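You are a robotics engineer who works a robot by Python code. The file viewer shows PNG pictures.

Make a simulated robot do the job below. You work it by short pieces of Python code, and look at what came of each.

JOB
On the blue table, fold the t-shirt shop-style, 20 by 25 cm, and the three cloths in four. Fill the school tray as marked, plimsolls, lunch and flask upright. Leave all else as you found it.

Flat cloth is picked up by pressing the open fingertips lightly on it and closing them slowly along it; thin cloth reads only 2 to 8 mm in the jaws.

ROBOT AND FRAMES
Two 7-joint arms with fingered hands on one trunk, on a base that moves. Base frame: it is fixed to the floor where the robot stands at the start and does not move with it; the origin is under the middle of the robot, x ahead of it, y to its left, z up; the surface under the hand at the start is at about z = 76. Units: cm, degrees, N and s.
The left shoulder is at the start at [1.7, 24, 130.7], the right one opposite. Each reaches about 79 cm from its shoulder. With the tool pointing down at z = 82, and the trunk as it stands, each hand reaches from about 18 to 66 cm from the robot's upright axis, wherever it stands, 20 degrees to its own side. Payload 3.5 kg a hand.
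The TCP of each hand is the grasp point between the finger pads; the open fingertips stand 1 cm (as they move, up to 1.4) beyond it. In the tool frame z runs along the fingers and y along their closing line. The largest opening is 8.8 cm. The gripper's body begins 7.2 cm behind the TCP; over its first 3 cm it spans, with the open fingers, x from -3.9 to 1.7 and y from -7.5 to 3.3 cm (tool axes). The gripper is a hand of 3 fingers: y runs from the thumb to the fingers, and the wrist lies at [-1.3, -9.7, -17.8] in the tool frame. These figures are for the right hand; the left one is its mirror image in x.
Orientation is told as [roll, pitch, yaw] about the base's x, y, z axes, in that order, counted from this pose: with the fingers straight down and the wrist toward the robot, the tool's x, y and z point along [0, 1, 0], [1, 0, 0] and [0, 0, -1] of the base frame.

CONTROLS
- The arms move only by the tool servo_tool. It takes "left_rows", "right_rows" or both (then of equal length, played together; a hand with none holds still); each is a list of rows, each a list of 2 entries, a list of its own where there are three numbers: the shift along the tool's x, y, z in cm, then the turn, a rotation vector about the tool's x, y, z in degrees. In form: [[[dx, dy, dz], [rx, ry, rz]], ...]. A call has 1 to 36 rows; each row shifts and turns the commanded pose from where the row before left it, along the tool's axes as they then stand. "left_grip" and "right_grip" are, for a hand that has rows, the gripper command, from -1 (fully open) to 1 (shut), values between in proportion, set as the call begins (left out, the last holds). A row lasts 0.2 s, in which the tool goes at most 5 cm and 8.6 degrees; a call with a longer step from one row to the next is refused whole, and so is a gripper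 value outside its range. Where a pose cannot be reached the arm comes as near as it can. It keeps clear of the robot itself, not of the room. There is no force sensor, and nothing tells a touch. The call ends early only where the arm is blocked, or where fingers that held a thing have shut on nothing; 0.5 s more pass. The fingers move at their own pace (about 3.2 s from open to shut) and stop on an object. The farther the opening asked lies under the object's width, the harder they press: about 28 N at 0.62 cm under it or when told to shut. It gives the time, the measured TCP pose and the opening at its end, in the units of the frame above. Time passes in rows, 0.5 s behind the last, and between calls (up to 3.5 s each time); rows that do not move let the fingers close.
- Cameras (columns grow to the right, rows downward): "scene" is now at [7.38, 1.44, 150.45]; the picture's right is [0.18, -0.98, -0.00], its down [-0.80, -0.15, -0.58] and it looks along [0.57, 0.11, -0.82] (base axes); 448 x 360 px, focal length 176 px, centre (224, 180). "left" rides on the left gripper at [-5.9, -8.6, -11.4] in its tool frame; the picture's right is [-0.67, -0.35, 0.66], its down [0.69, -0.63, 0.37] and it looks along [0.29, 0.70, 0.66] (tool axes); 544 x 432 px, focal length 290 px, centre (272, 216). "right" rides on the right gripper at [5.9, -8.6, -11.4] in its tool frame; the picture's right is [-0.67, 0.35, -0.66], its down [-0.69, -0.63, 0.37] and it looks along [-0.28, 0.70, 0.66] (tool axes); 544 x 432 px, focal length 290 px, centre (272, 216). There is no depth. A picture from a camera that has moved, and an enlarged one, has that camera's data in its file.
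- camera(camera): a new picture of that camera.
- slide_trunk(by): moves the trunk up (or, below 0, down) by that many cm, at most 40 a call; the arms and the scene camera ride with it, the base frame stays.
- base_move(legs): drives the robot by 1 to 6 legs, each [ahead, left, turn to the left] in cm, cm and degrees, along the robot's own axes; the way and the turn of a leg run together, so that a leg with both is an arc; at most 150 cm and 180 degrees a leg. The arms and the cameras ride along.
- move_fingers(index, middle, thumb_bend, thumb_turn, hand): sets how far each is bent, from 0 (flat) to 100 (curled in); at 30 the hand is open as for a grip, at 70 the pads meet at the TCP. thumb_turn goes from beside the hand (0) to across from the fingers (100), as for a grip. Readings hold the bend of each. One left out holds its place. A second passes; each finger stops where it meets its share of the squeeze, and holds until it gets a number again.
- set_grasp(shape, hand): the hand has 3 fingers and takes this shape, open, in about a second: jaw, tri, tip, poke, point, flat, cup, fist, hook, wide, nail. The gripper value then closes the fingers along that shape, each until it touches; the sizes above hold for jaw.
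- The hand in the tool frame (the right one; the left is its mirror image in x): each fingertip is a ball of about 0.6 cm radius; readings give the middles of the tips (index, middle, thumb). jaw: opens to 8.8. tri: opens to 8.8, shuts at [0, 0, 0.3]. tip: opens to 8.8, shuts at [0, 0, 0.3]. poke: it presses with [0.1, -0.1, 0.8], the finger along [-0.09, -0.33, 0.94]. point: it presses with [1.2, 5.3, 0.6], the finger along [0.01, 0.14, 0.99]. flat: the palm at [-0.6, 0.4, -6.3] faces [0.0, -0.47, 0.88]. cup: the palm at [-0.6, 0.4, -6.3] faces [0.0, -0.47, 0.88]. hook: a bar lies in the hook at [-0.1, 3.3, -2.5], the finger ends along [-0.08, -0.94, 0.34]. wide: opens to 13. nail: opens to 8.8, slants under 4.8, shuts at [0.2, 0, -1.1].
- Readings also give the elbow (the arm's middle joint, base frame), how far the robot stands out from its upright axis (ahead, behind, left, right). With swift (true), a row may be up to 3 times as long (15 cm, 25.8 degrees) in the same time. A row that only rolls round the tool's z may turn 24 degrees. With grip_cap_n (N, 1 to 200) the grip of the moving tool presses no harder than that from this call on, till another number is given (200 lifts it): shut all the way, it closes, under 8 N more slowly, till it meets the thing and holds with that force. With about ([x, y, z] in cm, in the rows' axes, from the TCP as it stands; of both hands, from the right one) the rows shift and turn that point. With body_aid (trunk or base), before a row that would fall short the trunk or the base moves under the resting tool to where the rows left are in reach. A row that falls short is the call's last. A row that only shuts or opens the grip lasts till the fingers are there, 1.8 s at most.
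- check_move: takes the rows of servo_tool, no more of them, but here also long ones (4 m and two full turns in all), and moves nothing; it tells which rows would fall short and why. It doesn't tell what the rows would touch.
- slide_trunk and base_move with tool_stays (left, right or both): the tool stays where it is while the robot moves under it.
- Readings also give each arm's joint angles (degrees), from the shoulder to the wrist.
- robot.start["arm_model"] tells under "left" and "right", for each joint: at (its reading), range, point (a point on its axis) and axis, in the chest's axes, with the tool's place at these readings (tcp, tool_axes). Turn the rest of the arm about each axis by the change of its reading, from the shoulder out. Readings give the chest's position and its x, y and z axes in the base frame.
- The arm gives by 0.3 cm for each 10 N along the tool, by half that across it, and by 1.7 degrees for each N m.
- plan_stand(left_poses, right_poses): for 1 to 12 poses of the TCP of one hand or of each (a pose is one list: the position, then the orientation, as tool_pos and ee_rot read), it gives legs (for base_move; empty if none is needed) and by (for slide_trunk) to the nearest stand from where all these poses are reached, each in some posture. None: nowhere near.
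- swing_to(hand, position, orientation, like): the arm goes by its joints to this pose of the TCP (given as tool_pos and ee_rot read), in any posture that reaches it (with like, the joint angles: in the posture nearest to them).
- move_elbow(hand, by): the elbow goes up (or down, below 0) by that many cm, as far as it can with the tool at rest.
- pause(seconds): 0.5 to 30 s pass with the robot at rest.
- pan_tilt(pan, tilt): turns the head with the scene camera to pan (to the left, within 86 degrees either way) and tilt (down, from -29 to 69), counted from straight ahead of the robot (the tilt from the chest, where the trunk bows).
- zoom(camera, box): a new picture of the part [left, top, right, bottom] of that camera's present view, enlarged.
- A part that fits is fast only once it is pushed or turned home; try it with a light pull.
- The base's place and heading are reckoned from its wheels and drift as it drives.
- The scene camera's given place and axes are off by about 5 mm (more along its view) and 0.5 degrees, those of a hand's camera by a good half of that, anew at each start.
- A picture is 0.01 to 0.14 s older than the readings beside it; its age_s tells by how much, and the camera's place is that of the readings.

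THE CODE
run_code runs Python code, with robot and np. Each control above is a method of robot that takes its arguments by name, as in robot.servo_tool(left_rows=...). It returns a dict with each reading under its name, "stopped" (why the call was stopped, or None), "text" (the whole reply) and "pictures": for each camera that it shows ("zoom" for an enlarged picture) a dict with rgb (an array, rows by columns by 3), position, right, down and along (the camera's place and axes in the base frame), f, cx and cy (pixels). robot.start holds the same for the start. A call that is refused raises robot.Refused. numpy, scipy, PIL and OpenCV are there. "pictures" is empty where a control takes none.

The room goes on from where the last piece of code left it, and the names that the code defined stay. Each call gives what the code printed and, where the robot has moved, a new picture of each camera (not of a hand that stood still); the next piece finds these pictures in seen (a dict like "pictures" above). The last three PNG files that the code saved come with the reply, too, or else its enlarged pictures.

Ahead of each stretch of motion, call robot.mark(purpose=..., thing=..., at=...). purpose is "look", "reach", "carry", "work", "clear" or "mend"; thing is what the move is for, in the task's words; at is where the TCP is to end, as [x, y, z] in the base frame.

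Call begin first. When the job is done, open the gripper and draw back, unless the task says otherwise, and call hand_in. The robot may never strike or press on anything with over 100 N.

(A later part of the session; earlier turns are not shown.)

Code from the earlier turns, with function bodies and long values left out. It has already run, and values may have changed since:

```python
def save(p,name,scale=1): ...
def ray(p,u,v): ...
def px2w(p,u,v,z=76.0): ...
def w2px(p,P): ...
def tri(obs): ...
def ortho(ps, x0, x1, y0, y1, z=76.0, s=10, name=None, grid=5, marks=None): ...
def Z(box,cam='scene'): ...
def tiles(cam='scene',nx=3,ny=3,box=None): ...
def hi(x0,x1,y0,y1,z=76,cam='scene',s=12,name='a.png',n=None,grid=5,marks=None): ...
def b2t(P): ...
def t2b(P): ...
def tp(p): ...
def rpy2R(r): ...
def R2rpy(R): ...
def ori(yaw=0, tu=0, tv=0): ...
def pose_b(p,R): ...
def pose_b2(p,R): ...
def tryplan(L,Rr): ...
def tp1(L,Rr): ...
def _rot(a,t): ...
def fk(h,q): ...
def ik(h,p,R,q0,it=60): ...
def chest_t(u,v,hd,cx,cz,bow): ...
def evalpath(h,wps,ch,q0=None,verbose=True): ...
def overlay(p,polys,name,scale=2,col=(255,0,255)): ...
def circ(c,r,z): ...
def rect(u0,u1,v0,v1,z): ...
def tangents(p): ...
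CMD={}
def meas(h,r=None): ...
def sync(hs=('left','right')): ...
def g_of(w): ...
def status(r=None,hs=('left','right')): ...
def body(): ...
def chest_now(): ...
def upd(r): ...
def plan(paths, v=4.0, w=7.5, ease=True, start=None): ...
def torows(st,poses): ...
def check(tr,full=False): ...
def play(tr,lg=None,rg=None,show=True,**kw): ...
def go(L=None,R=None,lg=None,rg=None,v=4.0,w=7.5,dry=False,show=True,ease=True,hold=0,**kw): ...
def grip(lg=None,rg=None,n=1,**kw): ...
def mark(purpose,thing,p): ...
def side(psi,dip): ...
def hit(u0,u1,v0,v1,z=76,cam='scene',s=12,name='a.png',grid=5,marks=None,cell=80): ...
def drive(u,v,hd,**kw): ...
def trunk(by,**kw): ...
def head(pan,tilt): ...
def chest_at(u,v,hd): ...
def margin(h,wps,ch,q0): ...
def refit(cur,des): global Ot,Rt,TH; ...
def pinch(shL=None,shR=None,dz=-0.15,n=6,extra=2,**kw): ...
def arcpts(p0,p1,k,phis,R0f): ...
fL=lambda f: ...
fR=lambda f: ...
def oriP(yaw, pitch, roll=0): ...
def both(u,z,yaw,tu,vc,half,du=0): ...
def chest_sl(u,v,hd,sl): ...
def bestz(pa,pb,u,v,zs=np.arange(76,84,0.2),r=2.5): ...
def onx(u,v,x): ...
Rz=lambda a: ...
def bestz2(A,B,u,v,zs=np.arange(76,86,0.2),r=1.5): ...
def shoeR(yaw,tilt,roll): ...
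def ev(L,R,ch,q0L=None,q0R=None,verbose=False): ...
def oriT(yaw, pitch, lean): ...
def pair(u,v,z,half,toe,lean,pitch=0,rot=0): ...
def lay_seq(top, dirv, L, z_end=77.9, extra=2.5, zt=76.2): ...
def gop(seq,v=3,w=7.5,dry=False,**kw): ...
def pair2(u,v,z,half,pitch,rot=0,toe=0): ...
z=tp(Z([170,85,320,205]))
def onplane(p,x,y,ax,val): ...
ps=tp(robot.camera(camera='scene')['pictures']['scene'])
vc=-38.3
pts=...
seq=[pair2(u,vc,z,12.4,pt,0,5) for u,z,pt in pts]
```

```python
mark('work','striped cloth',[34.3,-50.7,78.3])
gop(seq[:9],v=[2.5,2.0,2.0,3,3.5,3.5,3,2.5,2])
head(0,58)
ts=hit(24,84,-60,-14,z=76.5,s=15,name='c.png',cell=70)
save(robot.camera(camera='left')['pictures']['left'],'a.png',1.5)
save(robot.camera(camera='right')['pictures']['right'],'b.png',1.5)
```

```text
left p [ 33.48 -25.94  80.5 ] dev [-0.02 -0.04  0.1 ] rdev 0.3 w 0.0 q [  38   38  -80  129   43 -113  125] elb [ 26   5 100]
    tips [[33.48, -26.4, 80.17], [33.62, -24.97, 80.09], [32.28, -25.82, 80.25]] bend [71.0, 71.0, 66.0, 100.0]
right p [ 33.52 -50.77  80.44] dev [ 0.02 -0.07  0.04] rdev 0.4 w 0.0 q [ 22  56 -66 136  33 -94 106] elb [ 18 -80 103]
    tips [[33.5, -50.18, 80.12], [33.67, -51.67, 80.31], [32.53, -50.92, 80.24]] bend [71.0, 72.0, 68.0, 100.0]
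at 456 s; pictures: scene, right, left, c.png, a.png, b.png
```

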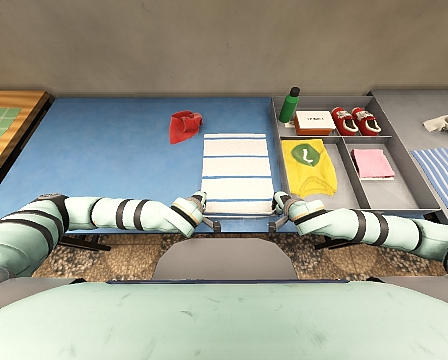

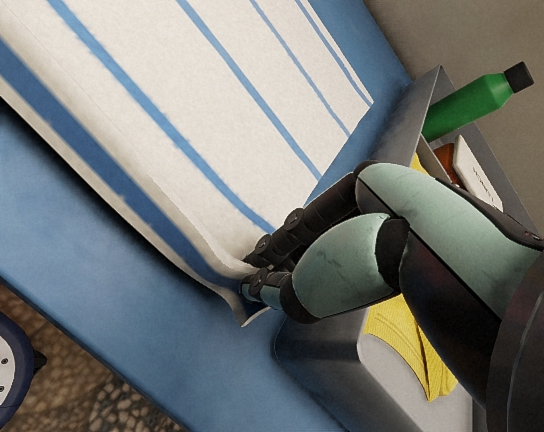

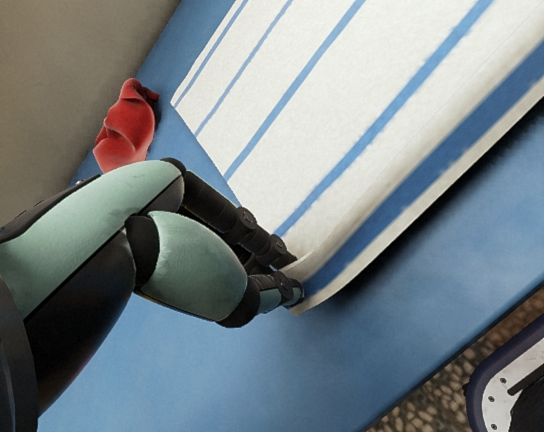

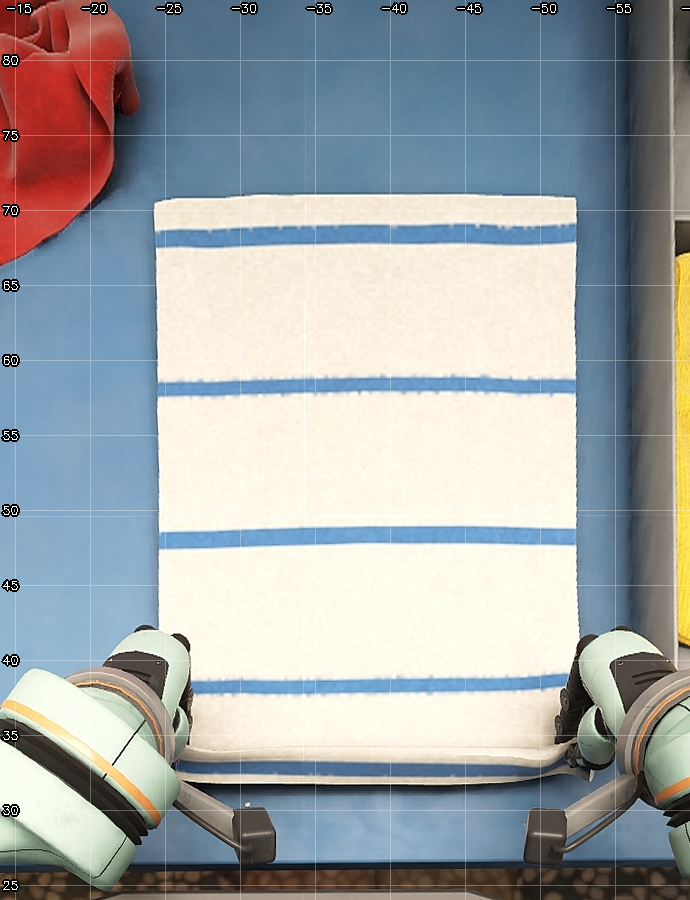

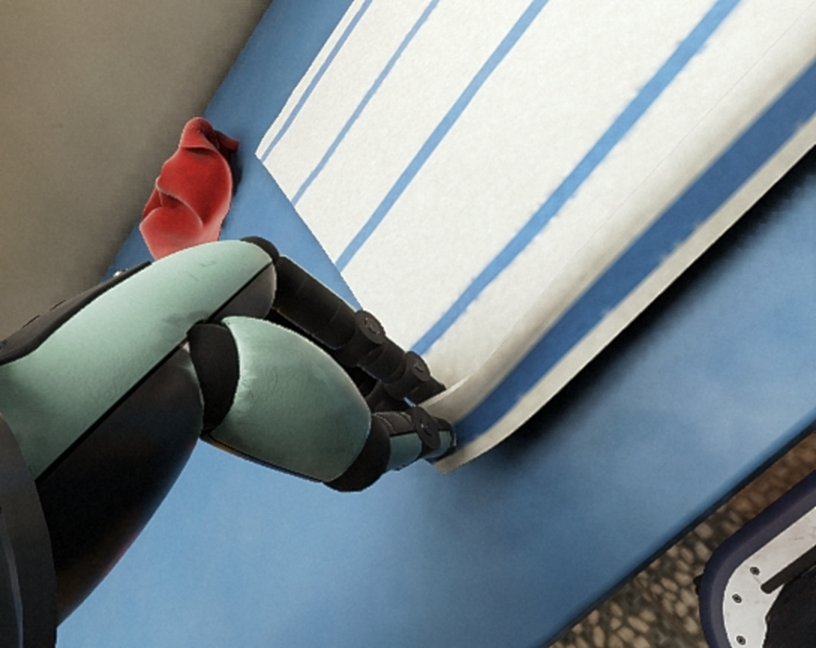

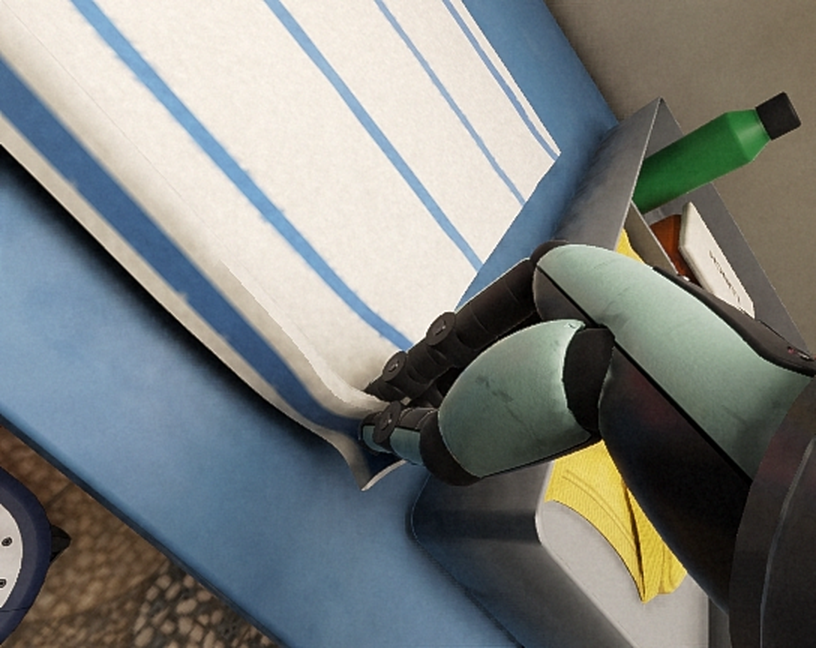

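```python
seq2=[pair2(31.4,vc,80.3,12.45,-10,0,5),pair2(31.7,vc,78.2,12.45,-14,0,5)]
gop(seq2,dry=True); gop(seq2,v=1.5)
mark('clear','striped cloth',[33,-50,84])
pl,Rl=CMD['left']; pr,Rr=CMD['right']
dz=[0,0,0.2,0.6,1.2,2.2,3.5]
tr={'left':[(pl+np.array([0,0,z]),Rl) for z in dz],'right':[(pr+np.array([0,0,z]),Rr) for z in dz]}
play(tr,lg=g_of(4.4),rg=g_of(4.4))
save(robot.camera(camera='left')['pictures']['left'],'a.png',1.5)
save(robot.camera(camera='right')['pictures']['right'],'b.png',1.5)
save(Z([180,170,300,250]),'c.png',2)
```

```text
3 rows: every row is in reach
left fingertips at the last pose, as now bent (base frame): [[35.2, -19.7, 78.0], [35.1, -18.2, 77.9], [34.0, -19.3, 78.3]]
right fingertips at the last pose, as now bent (base frame): [[40.3, -43.0, 77.9], [40.6, -44.4, 78.0], [39.4, -43.9, 78.1]]
left p [ 31.67 -25.86  78.31] dev [-0.03 -0.01  0.11] rdev 0.4 w 0.0 q [  37   37  -78  125   50 -109  121] elb [ 25   5 100]
    tips [[31.62, -26.32, 77.98], [31.74, -24.88, 77.9], [30.44, -25.73, 78.25]] bend [71.0, 71.0, 66.0, 100.0]
right p [ 31.71 -50.77  78.33] dev [ 0.01 -0.02  0.13] rdev 0.6 w 0.0 q [ 24  55 -67 132  42 -94 104] elb [ 19 -80 103]
    tips [[31.64, -50.18, 78.01], [31.69, -51.77, 78.19], [30.71, -50.92, 78.29]] bend [71.0, 72.0, 68.0, 100.0]
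left p [ 31.75 -25.9   81.79] dev [ 0.05 -0.05  0.09] rdev 0.3 w 4.43 q [  39   37  -75  130   58 -118  126] elb [ 26   4 100]
    tips [[34.32, -26.68, 80.86], [34.47, -25.26, 80.84], [28.9, -25.66, 82.15]] bend [50.0, 50.0, 50.0, 100.0]
right p [ 31.71 -50.83  81.7 ] dev [ 0.01 -0.08 -0.  ] rdev 0.5 w 4.4 q [  26   57  -64  138   49 -100  107] elb [ 19 -80 104]
    tips [[34.28, -50.11, 80.73], [34.44, -51.48, 80.8], [28.79, -51.09, 82.01]] bend [50.0, 50.0, 50.0, 100.0]
at 461 s; pictures: scene, right, left, a.png, b.png, c.png
```

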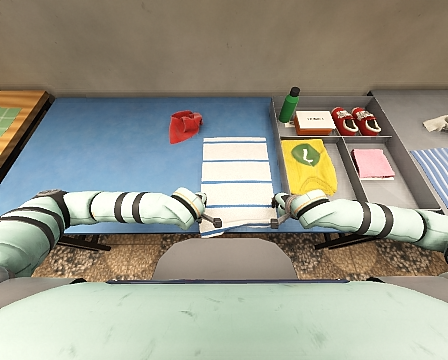

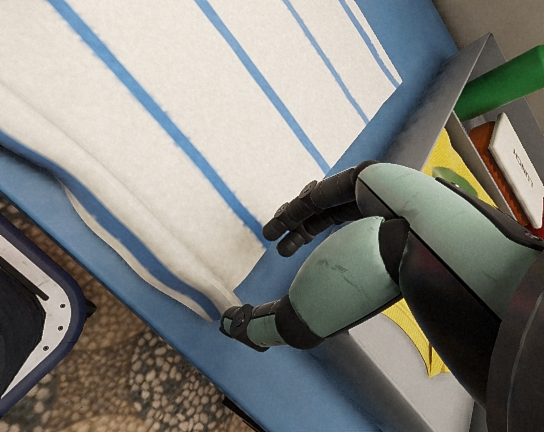

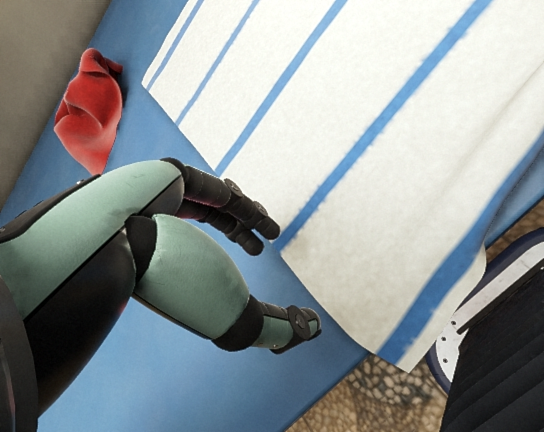

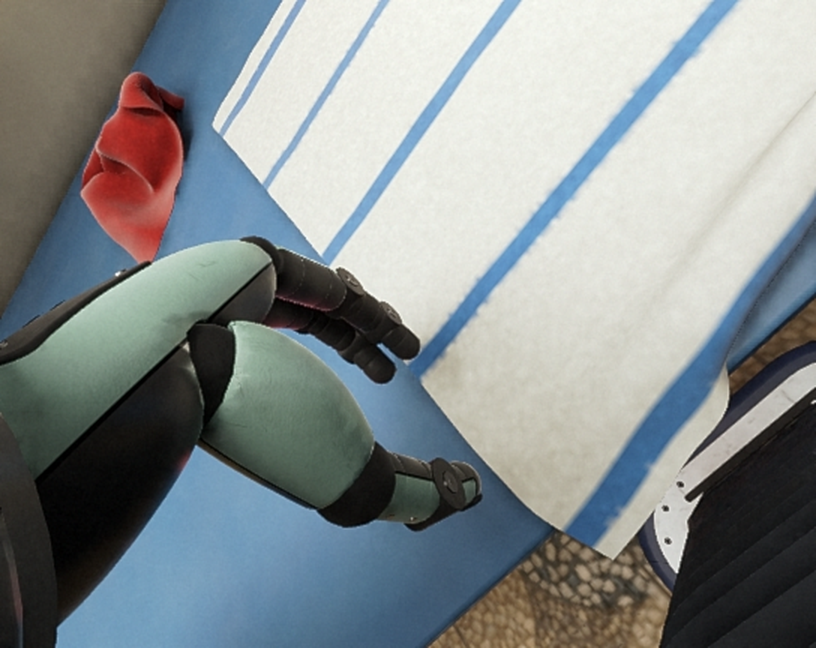

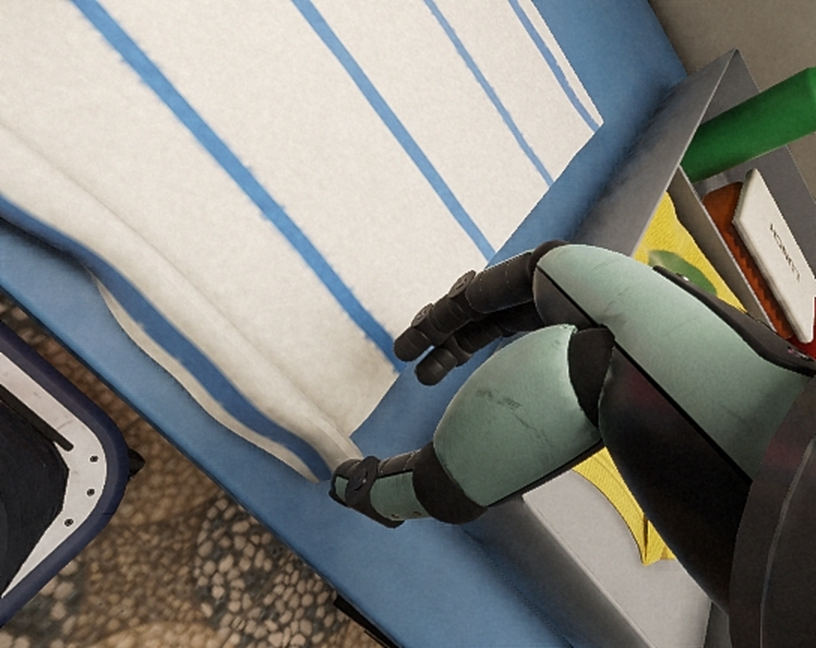

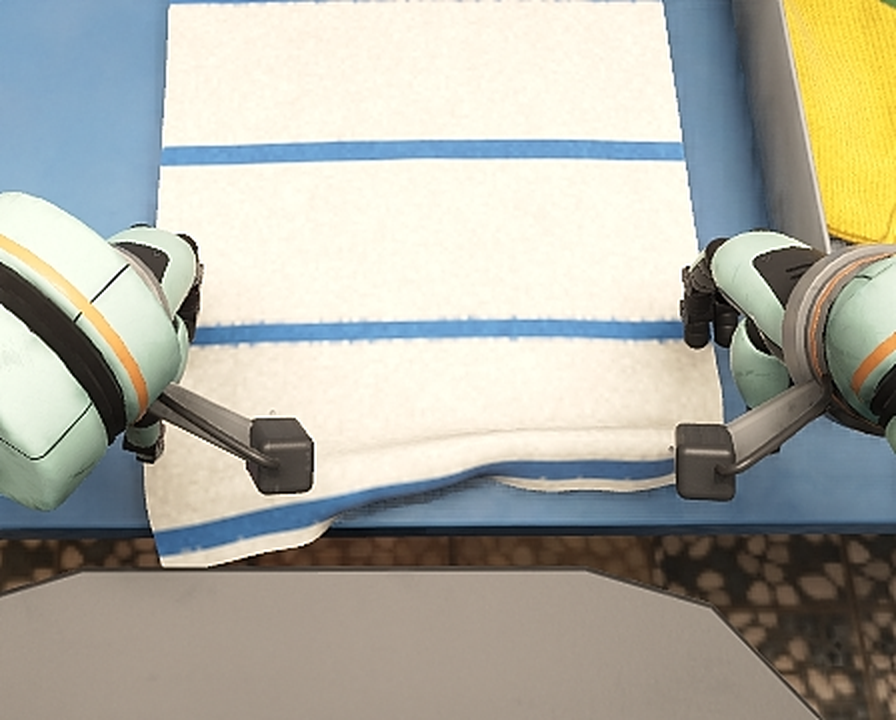

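```python
ts=hit(22,42,-56,-20,z=76.5,s=26,name='c.png',cell=50,grid=2)
pR=tp(robot.camera(camera='right')['pictures']['right'])
ortho(pR,22,42,-56,-20,z=76.5,s=26,name='b.png',grid=2)
save(Z([0,100,280,360],'right'),'a.png',1.6)
```

```text
at 461 s; pictures: c.png, b.png, a.png
```

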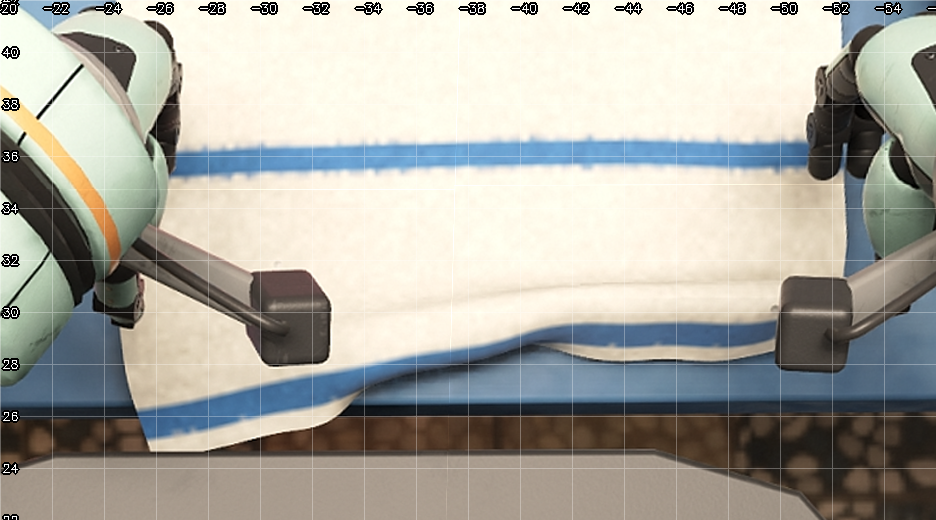

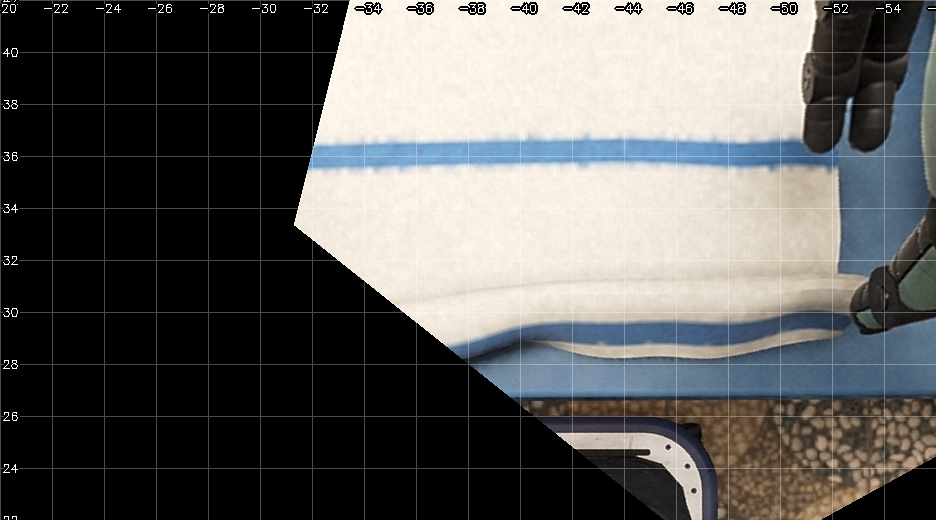

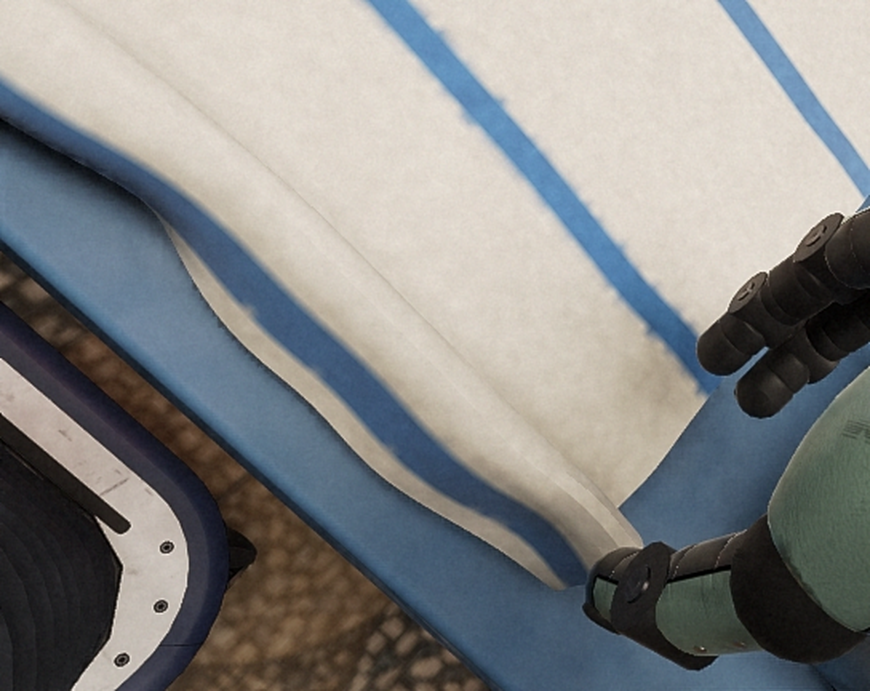

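```python
mark('reach','striped cloth',[64.5,-38.3,77])
pl,Rl=CMD['left']; pr,Rr=CMD['right']
Lw=[(pl+[3,0,3],oriP(-15,-8)),([48,-29,88],ori(-55,5)),([60,-35,85],ori(-88,8))]
Rw=[(pr+[1.5,0.5,3],oriP(18,-10)),([36,-48,88],ori(55,-8)),([37,-45,87],ori(85,-8))]
go(L=Lw,R=Rw,dry=True); go(L=Lw,R=Rw,v=4)
trunk(-9,tool_stays='both'); status()
ts=hit(22,76,-58,-18,z=76.5,s=16,name='c.png',cell=70,grid=2)
```

```text
13 rows: every row is in reach
left fingertips at the last pose, as now bent (base frame): [[65.0, -25.0, 84.8], [66.4, -24.7, 85.0], [64.1, -19.4, 84.9]]
right fingertips at the last pose, as now bent (base frame): [[43.5, -34.2, 86.8], [44.9, -34.0, 86.6], [44.7, -39.8, 86.8]]
left p [ 60.07 -35.1   85.16] dev [ 0.07 -0.1   0.16] rdev 0.1 w 4.43 q [ 72  23 -74  58 114 -51 -42] elb [ 38  -7 111]
    tips [[59.65, -37.89, 84.83], [61.07, -37.88, 85.0], [60.03, -32.24, 84.81]] bend [50.0, 50.0, 50.0, 100.0]
right p [ 36.99 -45.11  87.07] dev [-0.01 -0.11  0.07] rdev 0.3 w 4.4 q [ 51  62 -70 120 100 -53 -10] elb [ 27 -80 112]
    tips [[36.71, -42.3, 86.79], [38.08, -42.4, 86.68], [36.68, -48.02, 86.7]] bend [50.0, 50.0, 50.0, 100.0]
base(t) [  4.2 -33.9] hd 0.3 chest [  7.2 -33.5 111.5] bow 10.5 trunk [-19.2, 26.2] out [60.0, 25.0, 38.0, 55.0] head [-0.1, 58.1] t 465.9
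left p [ 60.06 -35.04  85.23] dev [0. 0. 0.] rdev 0.0 w 4.43 q [ 85  37 -75  80 111 -54 -22] elb [ 42  -2 108]
    tips [[59.64, -37.83, 84.89], [61.06, -37.82, 85.07], [60.02, -32.18, 84.89]] bend [50.0, 50.0, 50.0, 100.0]
right p [ 37.01 -45.13  87.11] dev [0. 0. 0.] rdev 0.0 w 4.4 q [ 64  74 -64 136 107 -57   3] elb [ 30 -82 109]
    tips [[36.74, -42.31, 86.82], [38.11, -42.42, 86.72], [36.69, -48.03, 86.75]] bend [50.0, 50.0, 50.0, 100.0]
at 466 s; pictures: scene, right, left, c.png
```

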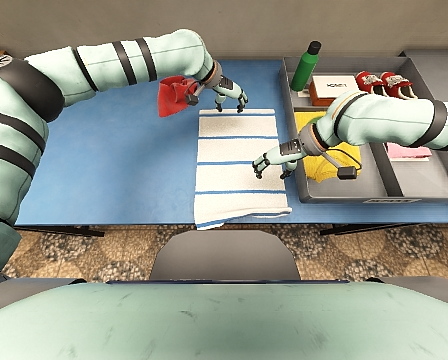

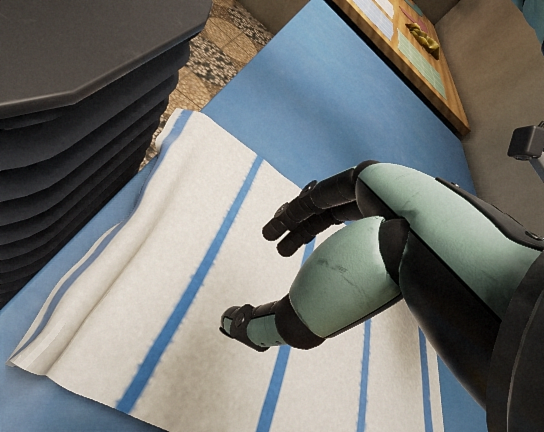

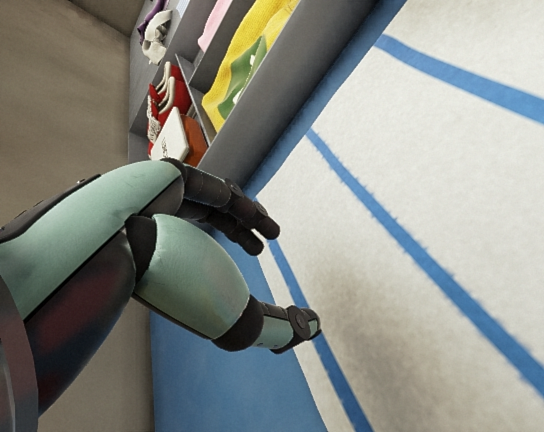

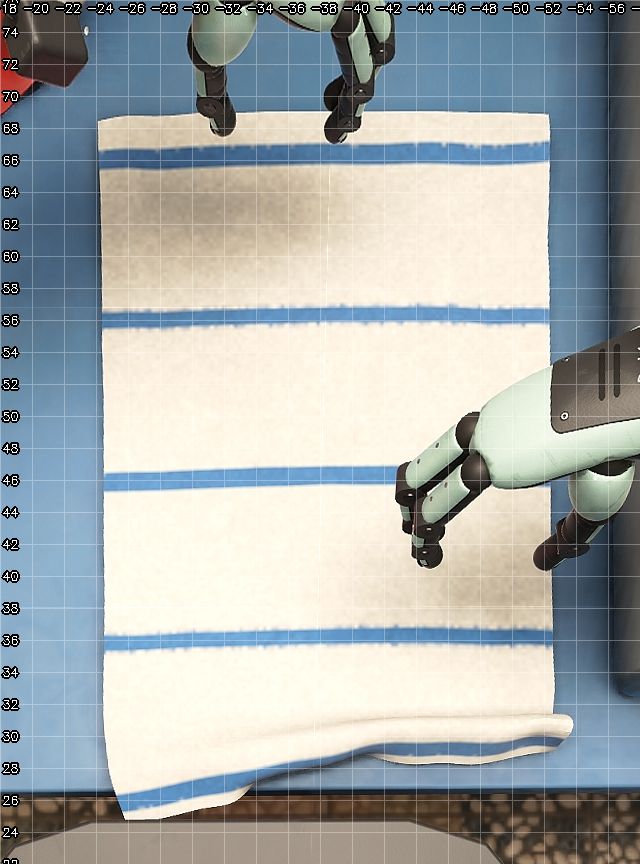

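```python
RLf=ori(-90,6); RRn=ori(90,-6)
F0=np.array([65.3,-38.3,77.0])
Lw=[(F0+[0,0,2.5],RLf),(F0,RLf),(F0+[3.7,0,1],RLf),([68.5,-38.3,85],RLf),([68.5,-42,92],RLf),([68.5,-34,85],ori(-90,6,-8)),([68.5,-26.5,78],ori(-90,6,-15))]
Rw=[([35,-42,83],RRn),([33,-39,81],RRn),([32.5,-38.3,77],RRn),([32.3,-38.3,85],RRn),([32.3,-42,92],RRn),([32.3,-34,85],ori(90,-6,-8)),([32.3,-26.5,78],ori(90,-6,-15))]
go(L=Lw,R=Rw,dry=True);
```

```text
15 rows: left hand would fall short: row 5 (row 5: the arm is stretched; short by 2.0 cm and 0.0 degrees; another posture of the arm reaches the last pose; with body_aid the robot looks for a place from which the rows are in reach)
left fingertips at the last pose, as now bent (base frame): [[71.4, -15.0, 78.3], [72.7, -14.6, 78.5], [70.8, -9.4, 76.9]]
right fingertips at the last pose, as now bent (base frame): [[34.8, -17.2, 77.0], [36.1, -16.9, 76.8], [36.5, -22.5, 78.4]]
at 466 s; pictures: scene
```

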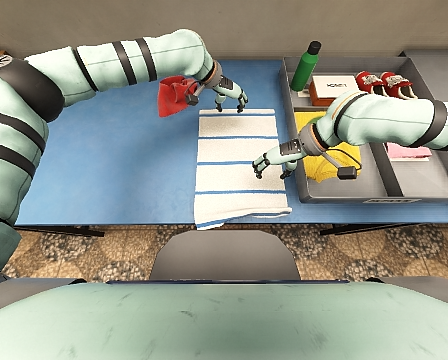

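```python
for tu0,tu1,u0 in ((10,16,64.8),(10,20,64.8),(8,20,64.5)):
    RLf=ori(-90,tu0); F0=np.array([u0,-38.3,77.0]); u1=u0+3.7
    Lw=[(F0+[0,0,2.5],RLf),(F0,RLf),([u1,-38.3,77.8],ori(-90,tu1)),([u1-0.3,-38.3,85],ori(-90,tu1)),([u1-0.3,-42,92],ori(-90,tu1)),([u1-0.3,-34,85],ori(-90,tu1,-8)),([u1-0.3,-26.5,78],ori(-90,tu1,-15))]
    print(tu0,tu1,u0); go(L=Lw,R=Rw,dry=True)
```

```text
10 16 64.8
15 rows: every row is in reach
left fingertips at the last pose, as now bent (base frame): [[71.1, -15.0, 78.2], [72.4, -14.7, 78.6], [70.6, -9.5, 76.9]]
right fingertips at the last pose, as now bent (base frame): [[34.8, -17.2, 77.0], [36.1, -16.9, 76.8], [36.5, -22.5, 78.4]]
10 20 64.8
15 rows: every row is in reach
left fingertips at the last pose, as now bent (base frame): [[71.1, -15.0, 78.2], [72.4, -14.7, 78.7], [70.6, -9.5, 76.9]]
right fingertips at the last pose, as now bent (base frame): [[34.8, -17.2, 77.0], [36.1, -16.9, 76.8], [36.5, -22.5, 78.4]]
8 20 64.5
16 rows: every row is in reach
left fingertips at the last pose, as now bent (base frame): [[70.8, -15.1, 78.2], [72.1, -14.8, 78.7], [70.4, -9.5, 76.9]]
right fingertips at the last pose, as now bent (base frame): [[34.7, -17.2, 77.0], [36.1, -16.9, 76.8], [36.5, -22.5, 78.4]]
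at 466 s; pictures: scene
```

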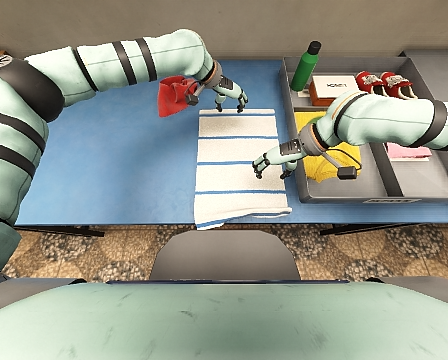

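```python
RLf=ori(-90,10); F0=np.array([64.8,-38.25,76.98])
go(L=[(F0+[-0.3,0.2,2.5],RLf),(F0,RLf)],v=[3,1.5],lg=g_of(4.2))
r=pinch(0,None,dz=-0.1)
save(robot.camera(camera='left')['pictures']['left'],'a.png',1.5)
save(Z([185,90,295,178]),'c.png',2)
```

```text
left p [ 64.78 -38.3   77.23] dev [-0.02 -0.05  0.25] rdev 0.4 w 4.21 q [ 80  18 -70  49 114 -55 -46] elb [ 41 -10 102]
    tips [[64.29, -40.9, 76.93], [65.75, -41.02, 77.04], [64.76, -35.46, 76.99]] bend [52.0, 51.0, 50.0, 100.0]
left p [ 64.85 -38.36  77.25] dev [ 0.05 -0.11  0.37] rdev 0.3 w 0.0 q [ 80  18 -70  49 114 -55 -46] elb [ 41 -10 102]
    tips [[64.48, -38.86, 76.87], [65.86, -38.79, 76.92], [64.95, -37.68, 77.0]] bend [70.0, 69.0, 70.0, 100.0]
at 471 s; pictures: scene, left, a.png, c.png
```

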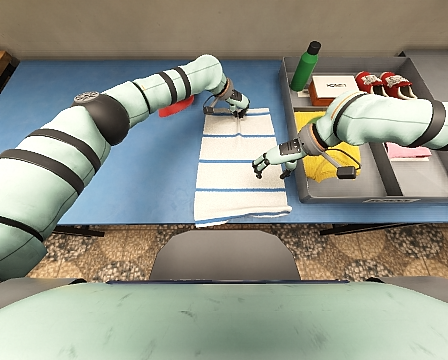

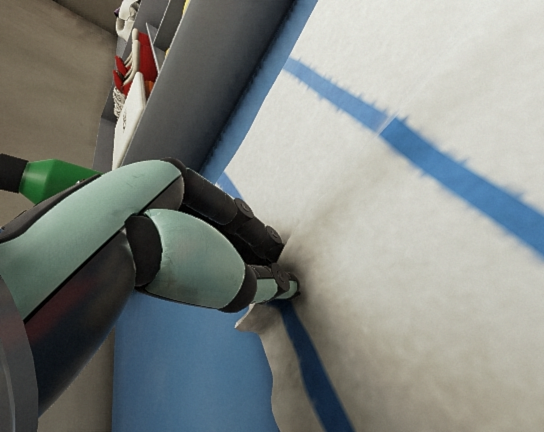

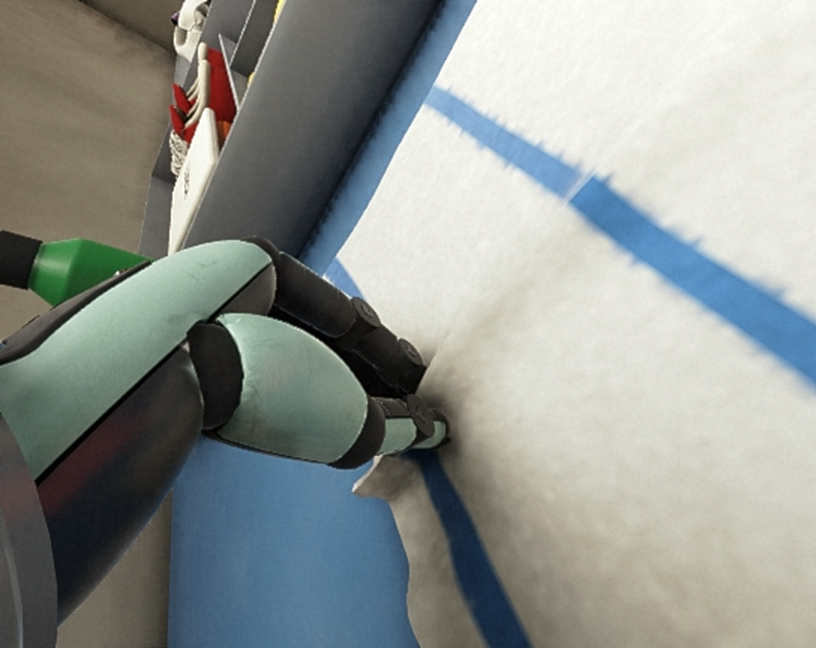

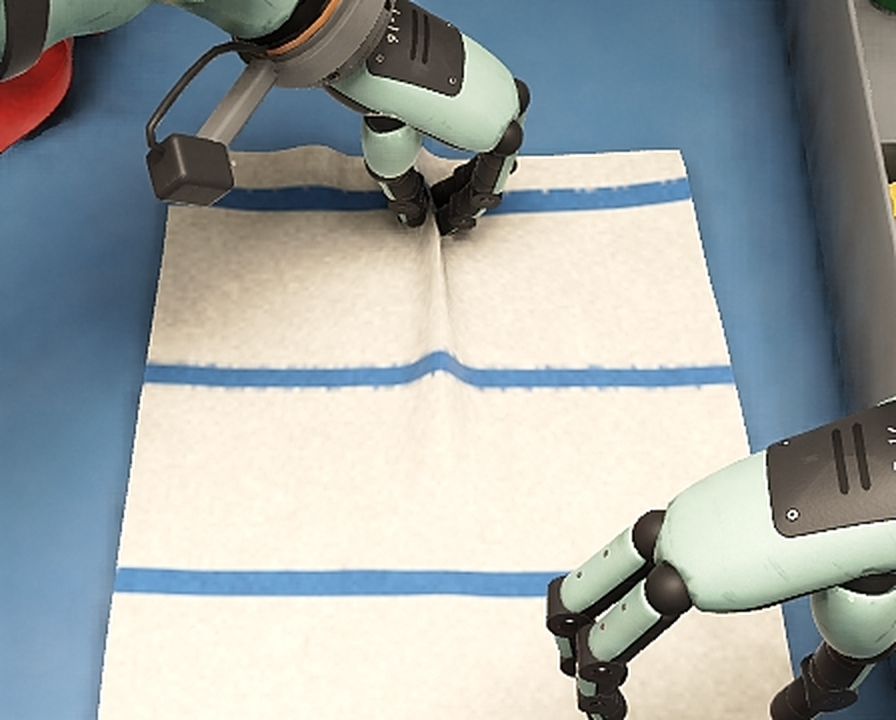

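```python
mark('work','striped cloth',[68.6,-38.3,77.9])
Lw=[([65.3,-38.25,77.7],ori(-90,12)),([68.6,-38.25,77.9],ori(-90,17))]
Rw=[([36.5,-43,85.5],RRn),([35,-40.5,83],RRn)]
go(L=Lw,R=Rw,v=1.2,rg=g_of(4.2))
save(robot.camera(camera='right')['pictures']['right'],'a.png',1.5)
ts=hit(22,76,-58,-18,z=76.5,s=16,name='c.png',cell=70,grid=2)
```

```text
left p [ 68.62 -38.25  77.87] dev [ 0.02 -0.   -0.03] rdev 0.1 w 0.0 q [ 81  15 -67  40 112 -52 -54] elb [ 41 -13 102]
    tips [[68.24, -38.73, 77.39], [69.67, -38.68, 77.66], [68.76, -37.57, 77.64]] bend [71.0, 69.0, 70.0, 100.0]
right p [ 35.   -40.49  82.91] dev [ 0.    0.01 -0.09] rdev 0.3 w 4.27 q [ 62  61 -70 134  92 -58   9] elb [ 33 -78 104]
    tips [[34.45, -37.8, 82.72], [35.84, -37.74, 82.45], [34.96, -43.29, 82.65]] bend [51.0, 51.0, 51.0, 100.0]
at 474 s; pictures: scene, right, left, a.png, c.png
```

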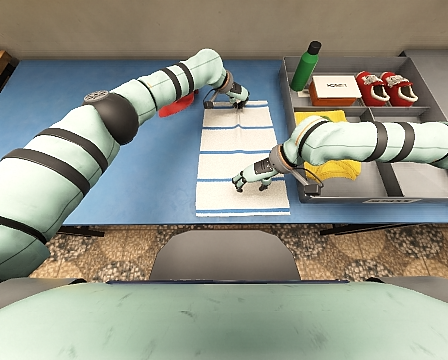

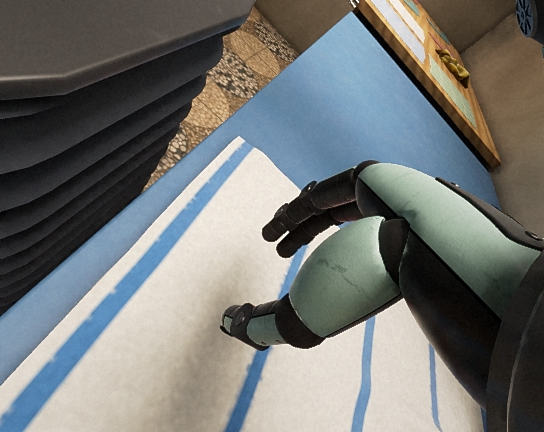

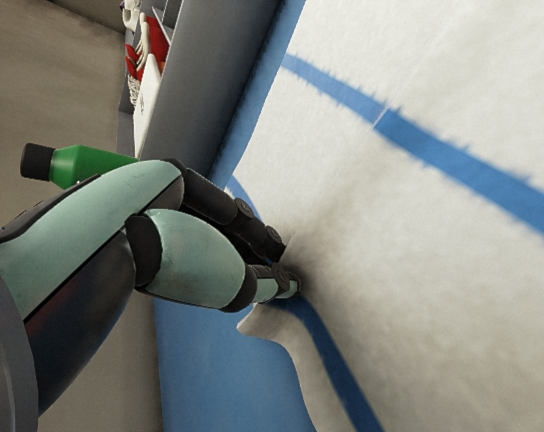

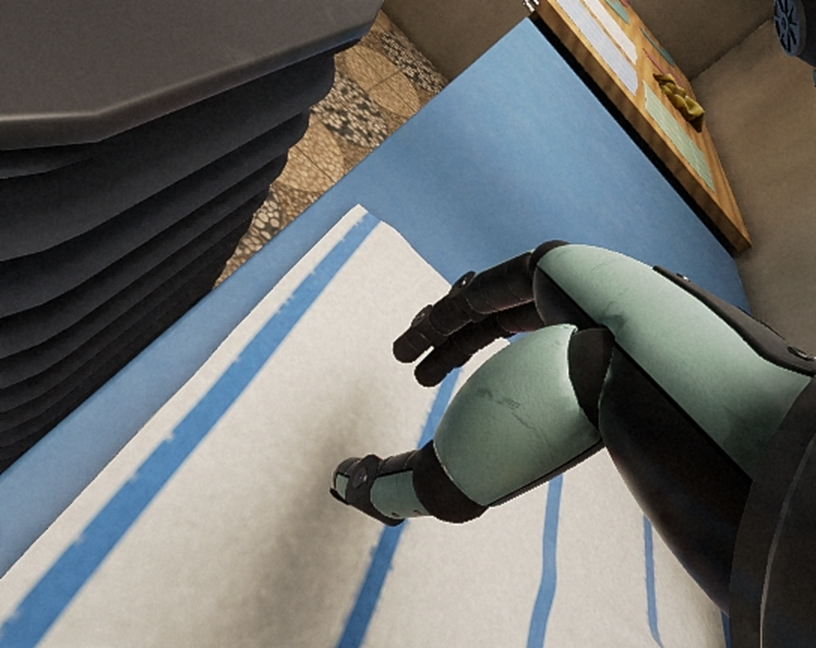

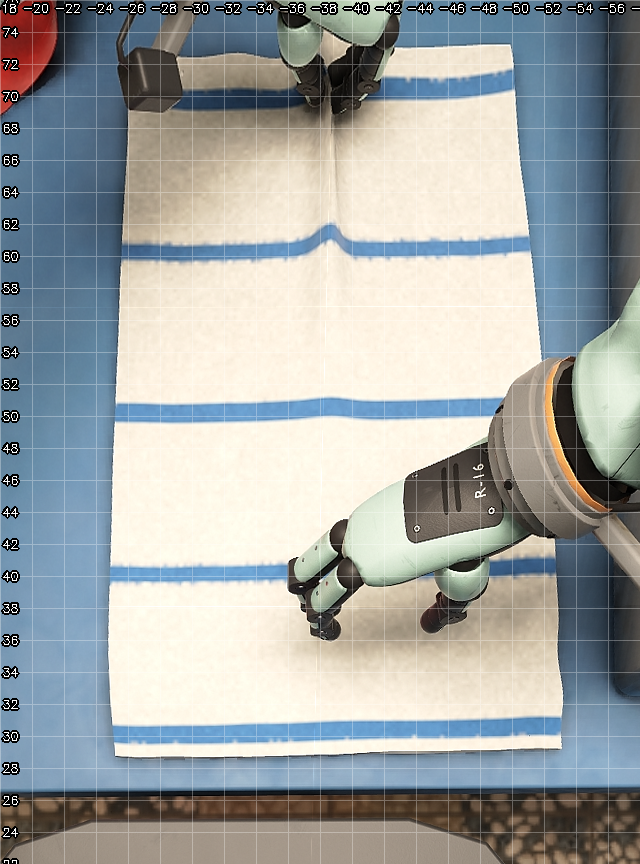

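```python
N0=np.array([32.3,-38.95,76.98]); RRn=ori(91,-6)
mark('reach','striped cloth',N0)
go(R=[(N0+[0.3,-0.2,2.5],RRn),(N0,RRn)],v=[2.5,1.5])
r=pinch(None,0,dz=-0.1)
save(robot.camera(camera='right')['pictures']['right'],'a.png',1.5)
save(Z([170,90,330,230]),'c.png',2)
```

```text
right p [ 32.28 -38.9   77.23] dev [-0.02  0.05  0.25] rdev 0.4 w 4.32 q [ 55  55 -74 132  79 -56  10] elb [ 32 -77  99]
    tips [[31.69, -36.21, 77.06], [33.08, -36.3, 76.89], [32.32, -41.83, 76.86]] bend [51.0, 52.0, 50.0, 100.0]
right p [ 32.31 -38.9   77.16] dev [0.01 0.05 0.28] rdev 0.3 w 0.0 q [ 55  55 -74 132  79 -56  10] elb [ 32 -77  99]
    tips [[31.76, -39.02, 77.0], [33.2, -39.15, 76.93], [32.26, -40.32, 76.99]] bend [71.0, 73.0, 63.0, 100.0]
at 479 s; pictures: scene, right, a.png, c.png
```

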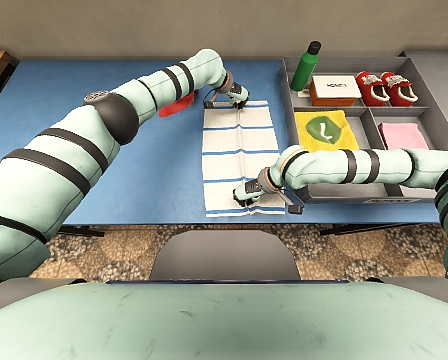

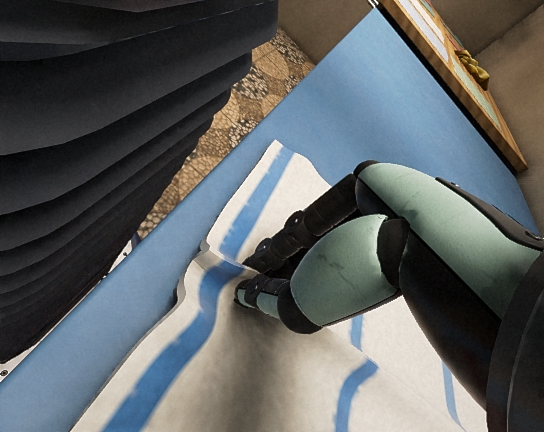

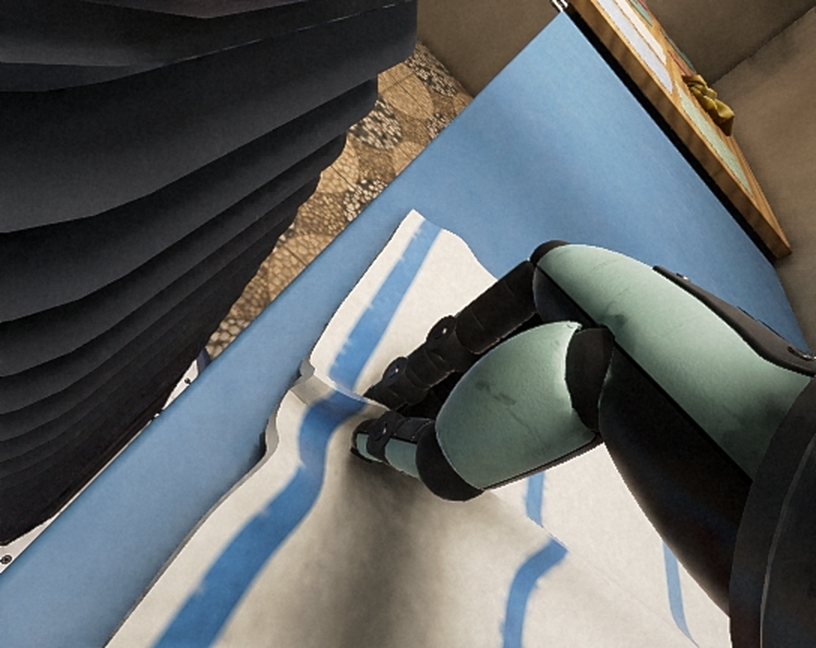

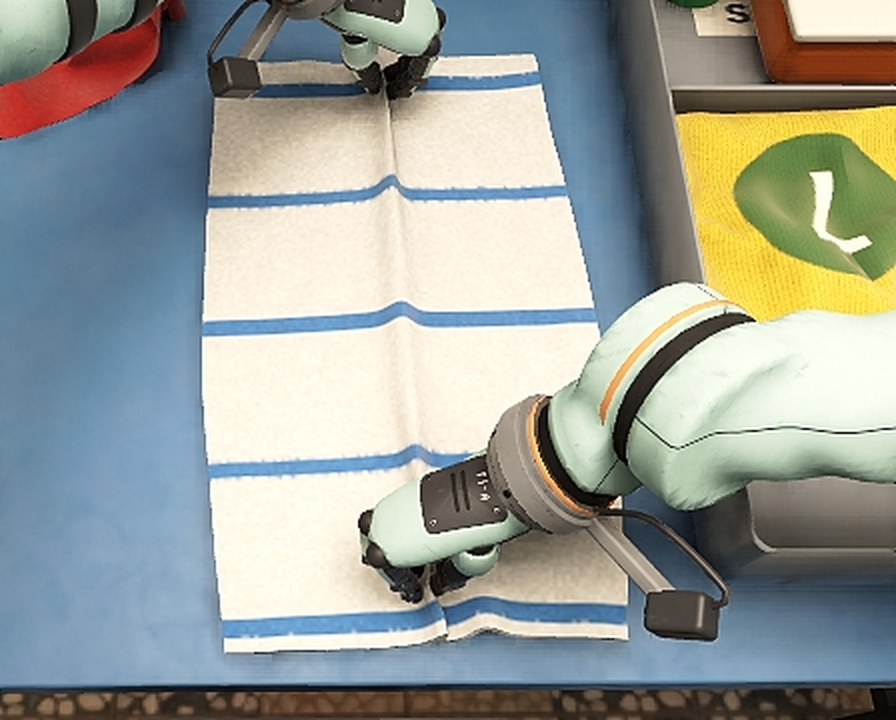

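```python
mark('work','striped cloth',[32.2,-27,78])
Lw=[([68.5,-38.25,83],ori(-90,17)),([68.5,-39,89],ori(-90,17)),([68.5,-42,92],ori(-90,17))]
Rw=[([32.2,-38.95,83],RRn),([32.15,-39.5,89],RRn),([32.1,-42,92],ori(90,-6))]
go(L=Lw,R=Rw,dry=True); go(L=Lw,R=Rw,v=2.5)
save(robot.camera(camera='left')['pictures']['left'],'a.png',1.5)
save(robot.camera(camera='right')['pictures']['right'],'b.png',1.5)
save(Z([170,60,330,230]),'c.png',2)
```

```text
6 rows: every row is in reach
left fingertips at the last pose, as now bent (base frame): [[74.2, -27.8, 91.5], [75.6, -27.4, 91.8], [74.5, -26.5, 91.7]]
right fingertips at the last pose, as now bent (base frame): [[38.5, -35.1, 91.8], [39.9, -35.0, 91.6], [39.1, -36.3, 91.7]]
left p [ 68.44 -41.92  91.95] dev [-0.06  0.08 -0.05] rdev 0.1 w 0.0 q [ 95  19 -69  50 117 -61 -36] elb [ 43 -13 110]
    tips [[68.05, -42.4, 91.47], [69.49, -42.35, 91.74], [68.57, -41.24, 91.72]] bend [70.0, 69.0, 70.0, 100.0]
right p [ 32.11 -42.02  91.92] dev [ 0.01 -0.02 -0.08] rdev 0.6 w 0.0 q [  38   34  -20  144  125 -125   41] elb [ 29 -71  90]
    tips [[31.57, -42.13, 91.66], [33.0, -42.28, 91.69], [31.91, -43.29, 91.71]] bend [71.0, 73.0, 63.0, 100.0]
at 483 s; pictures: scene, right, left, a.png, b.png, c.png
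```

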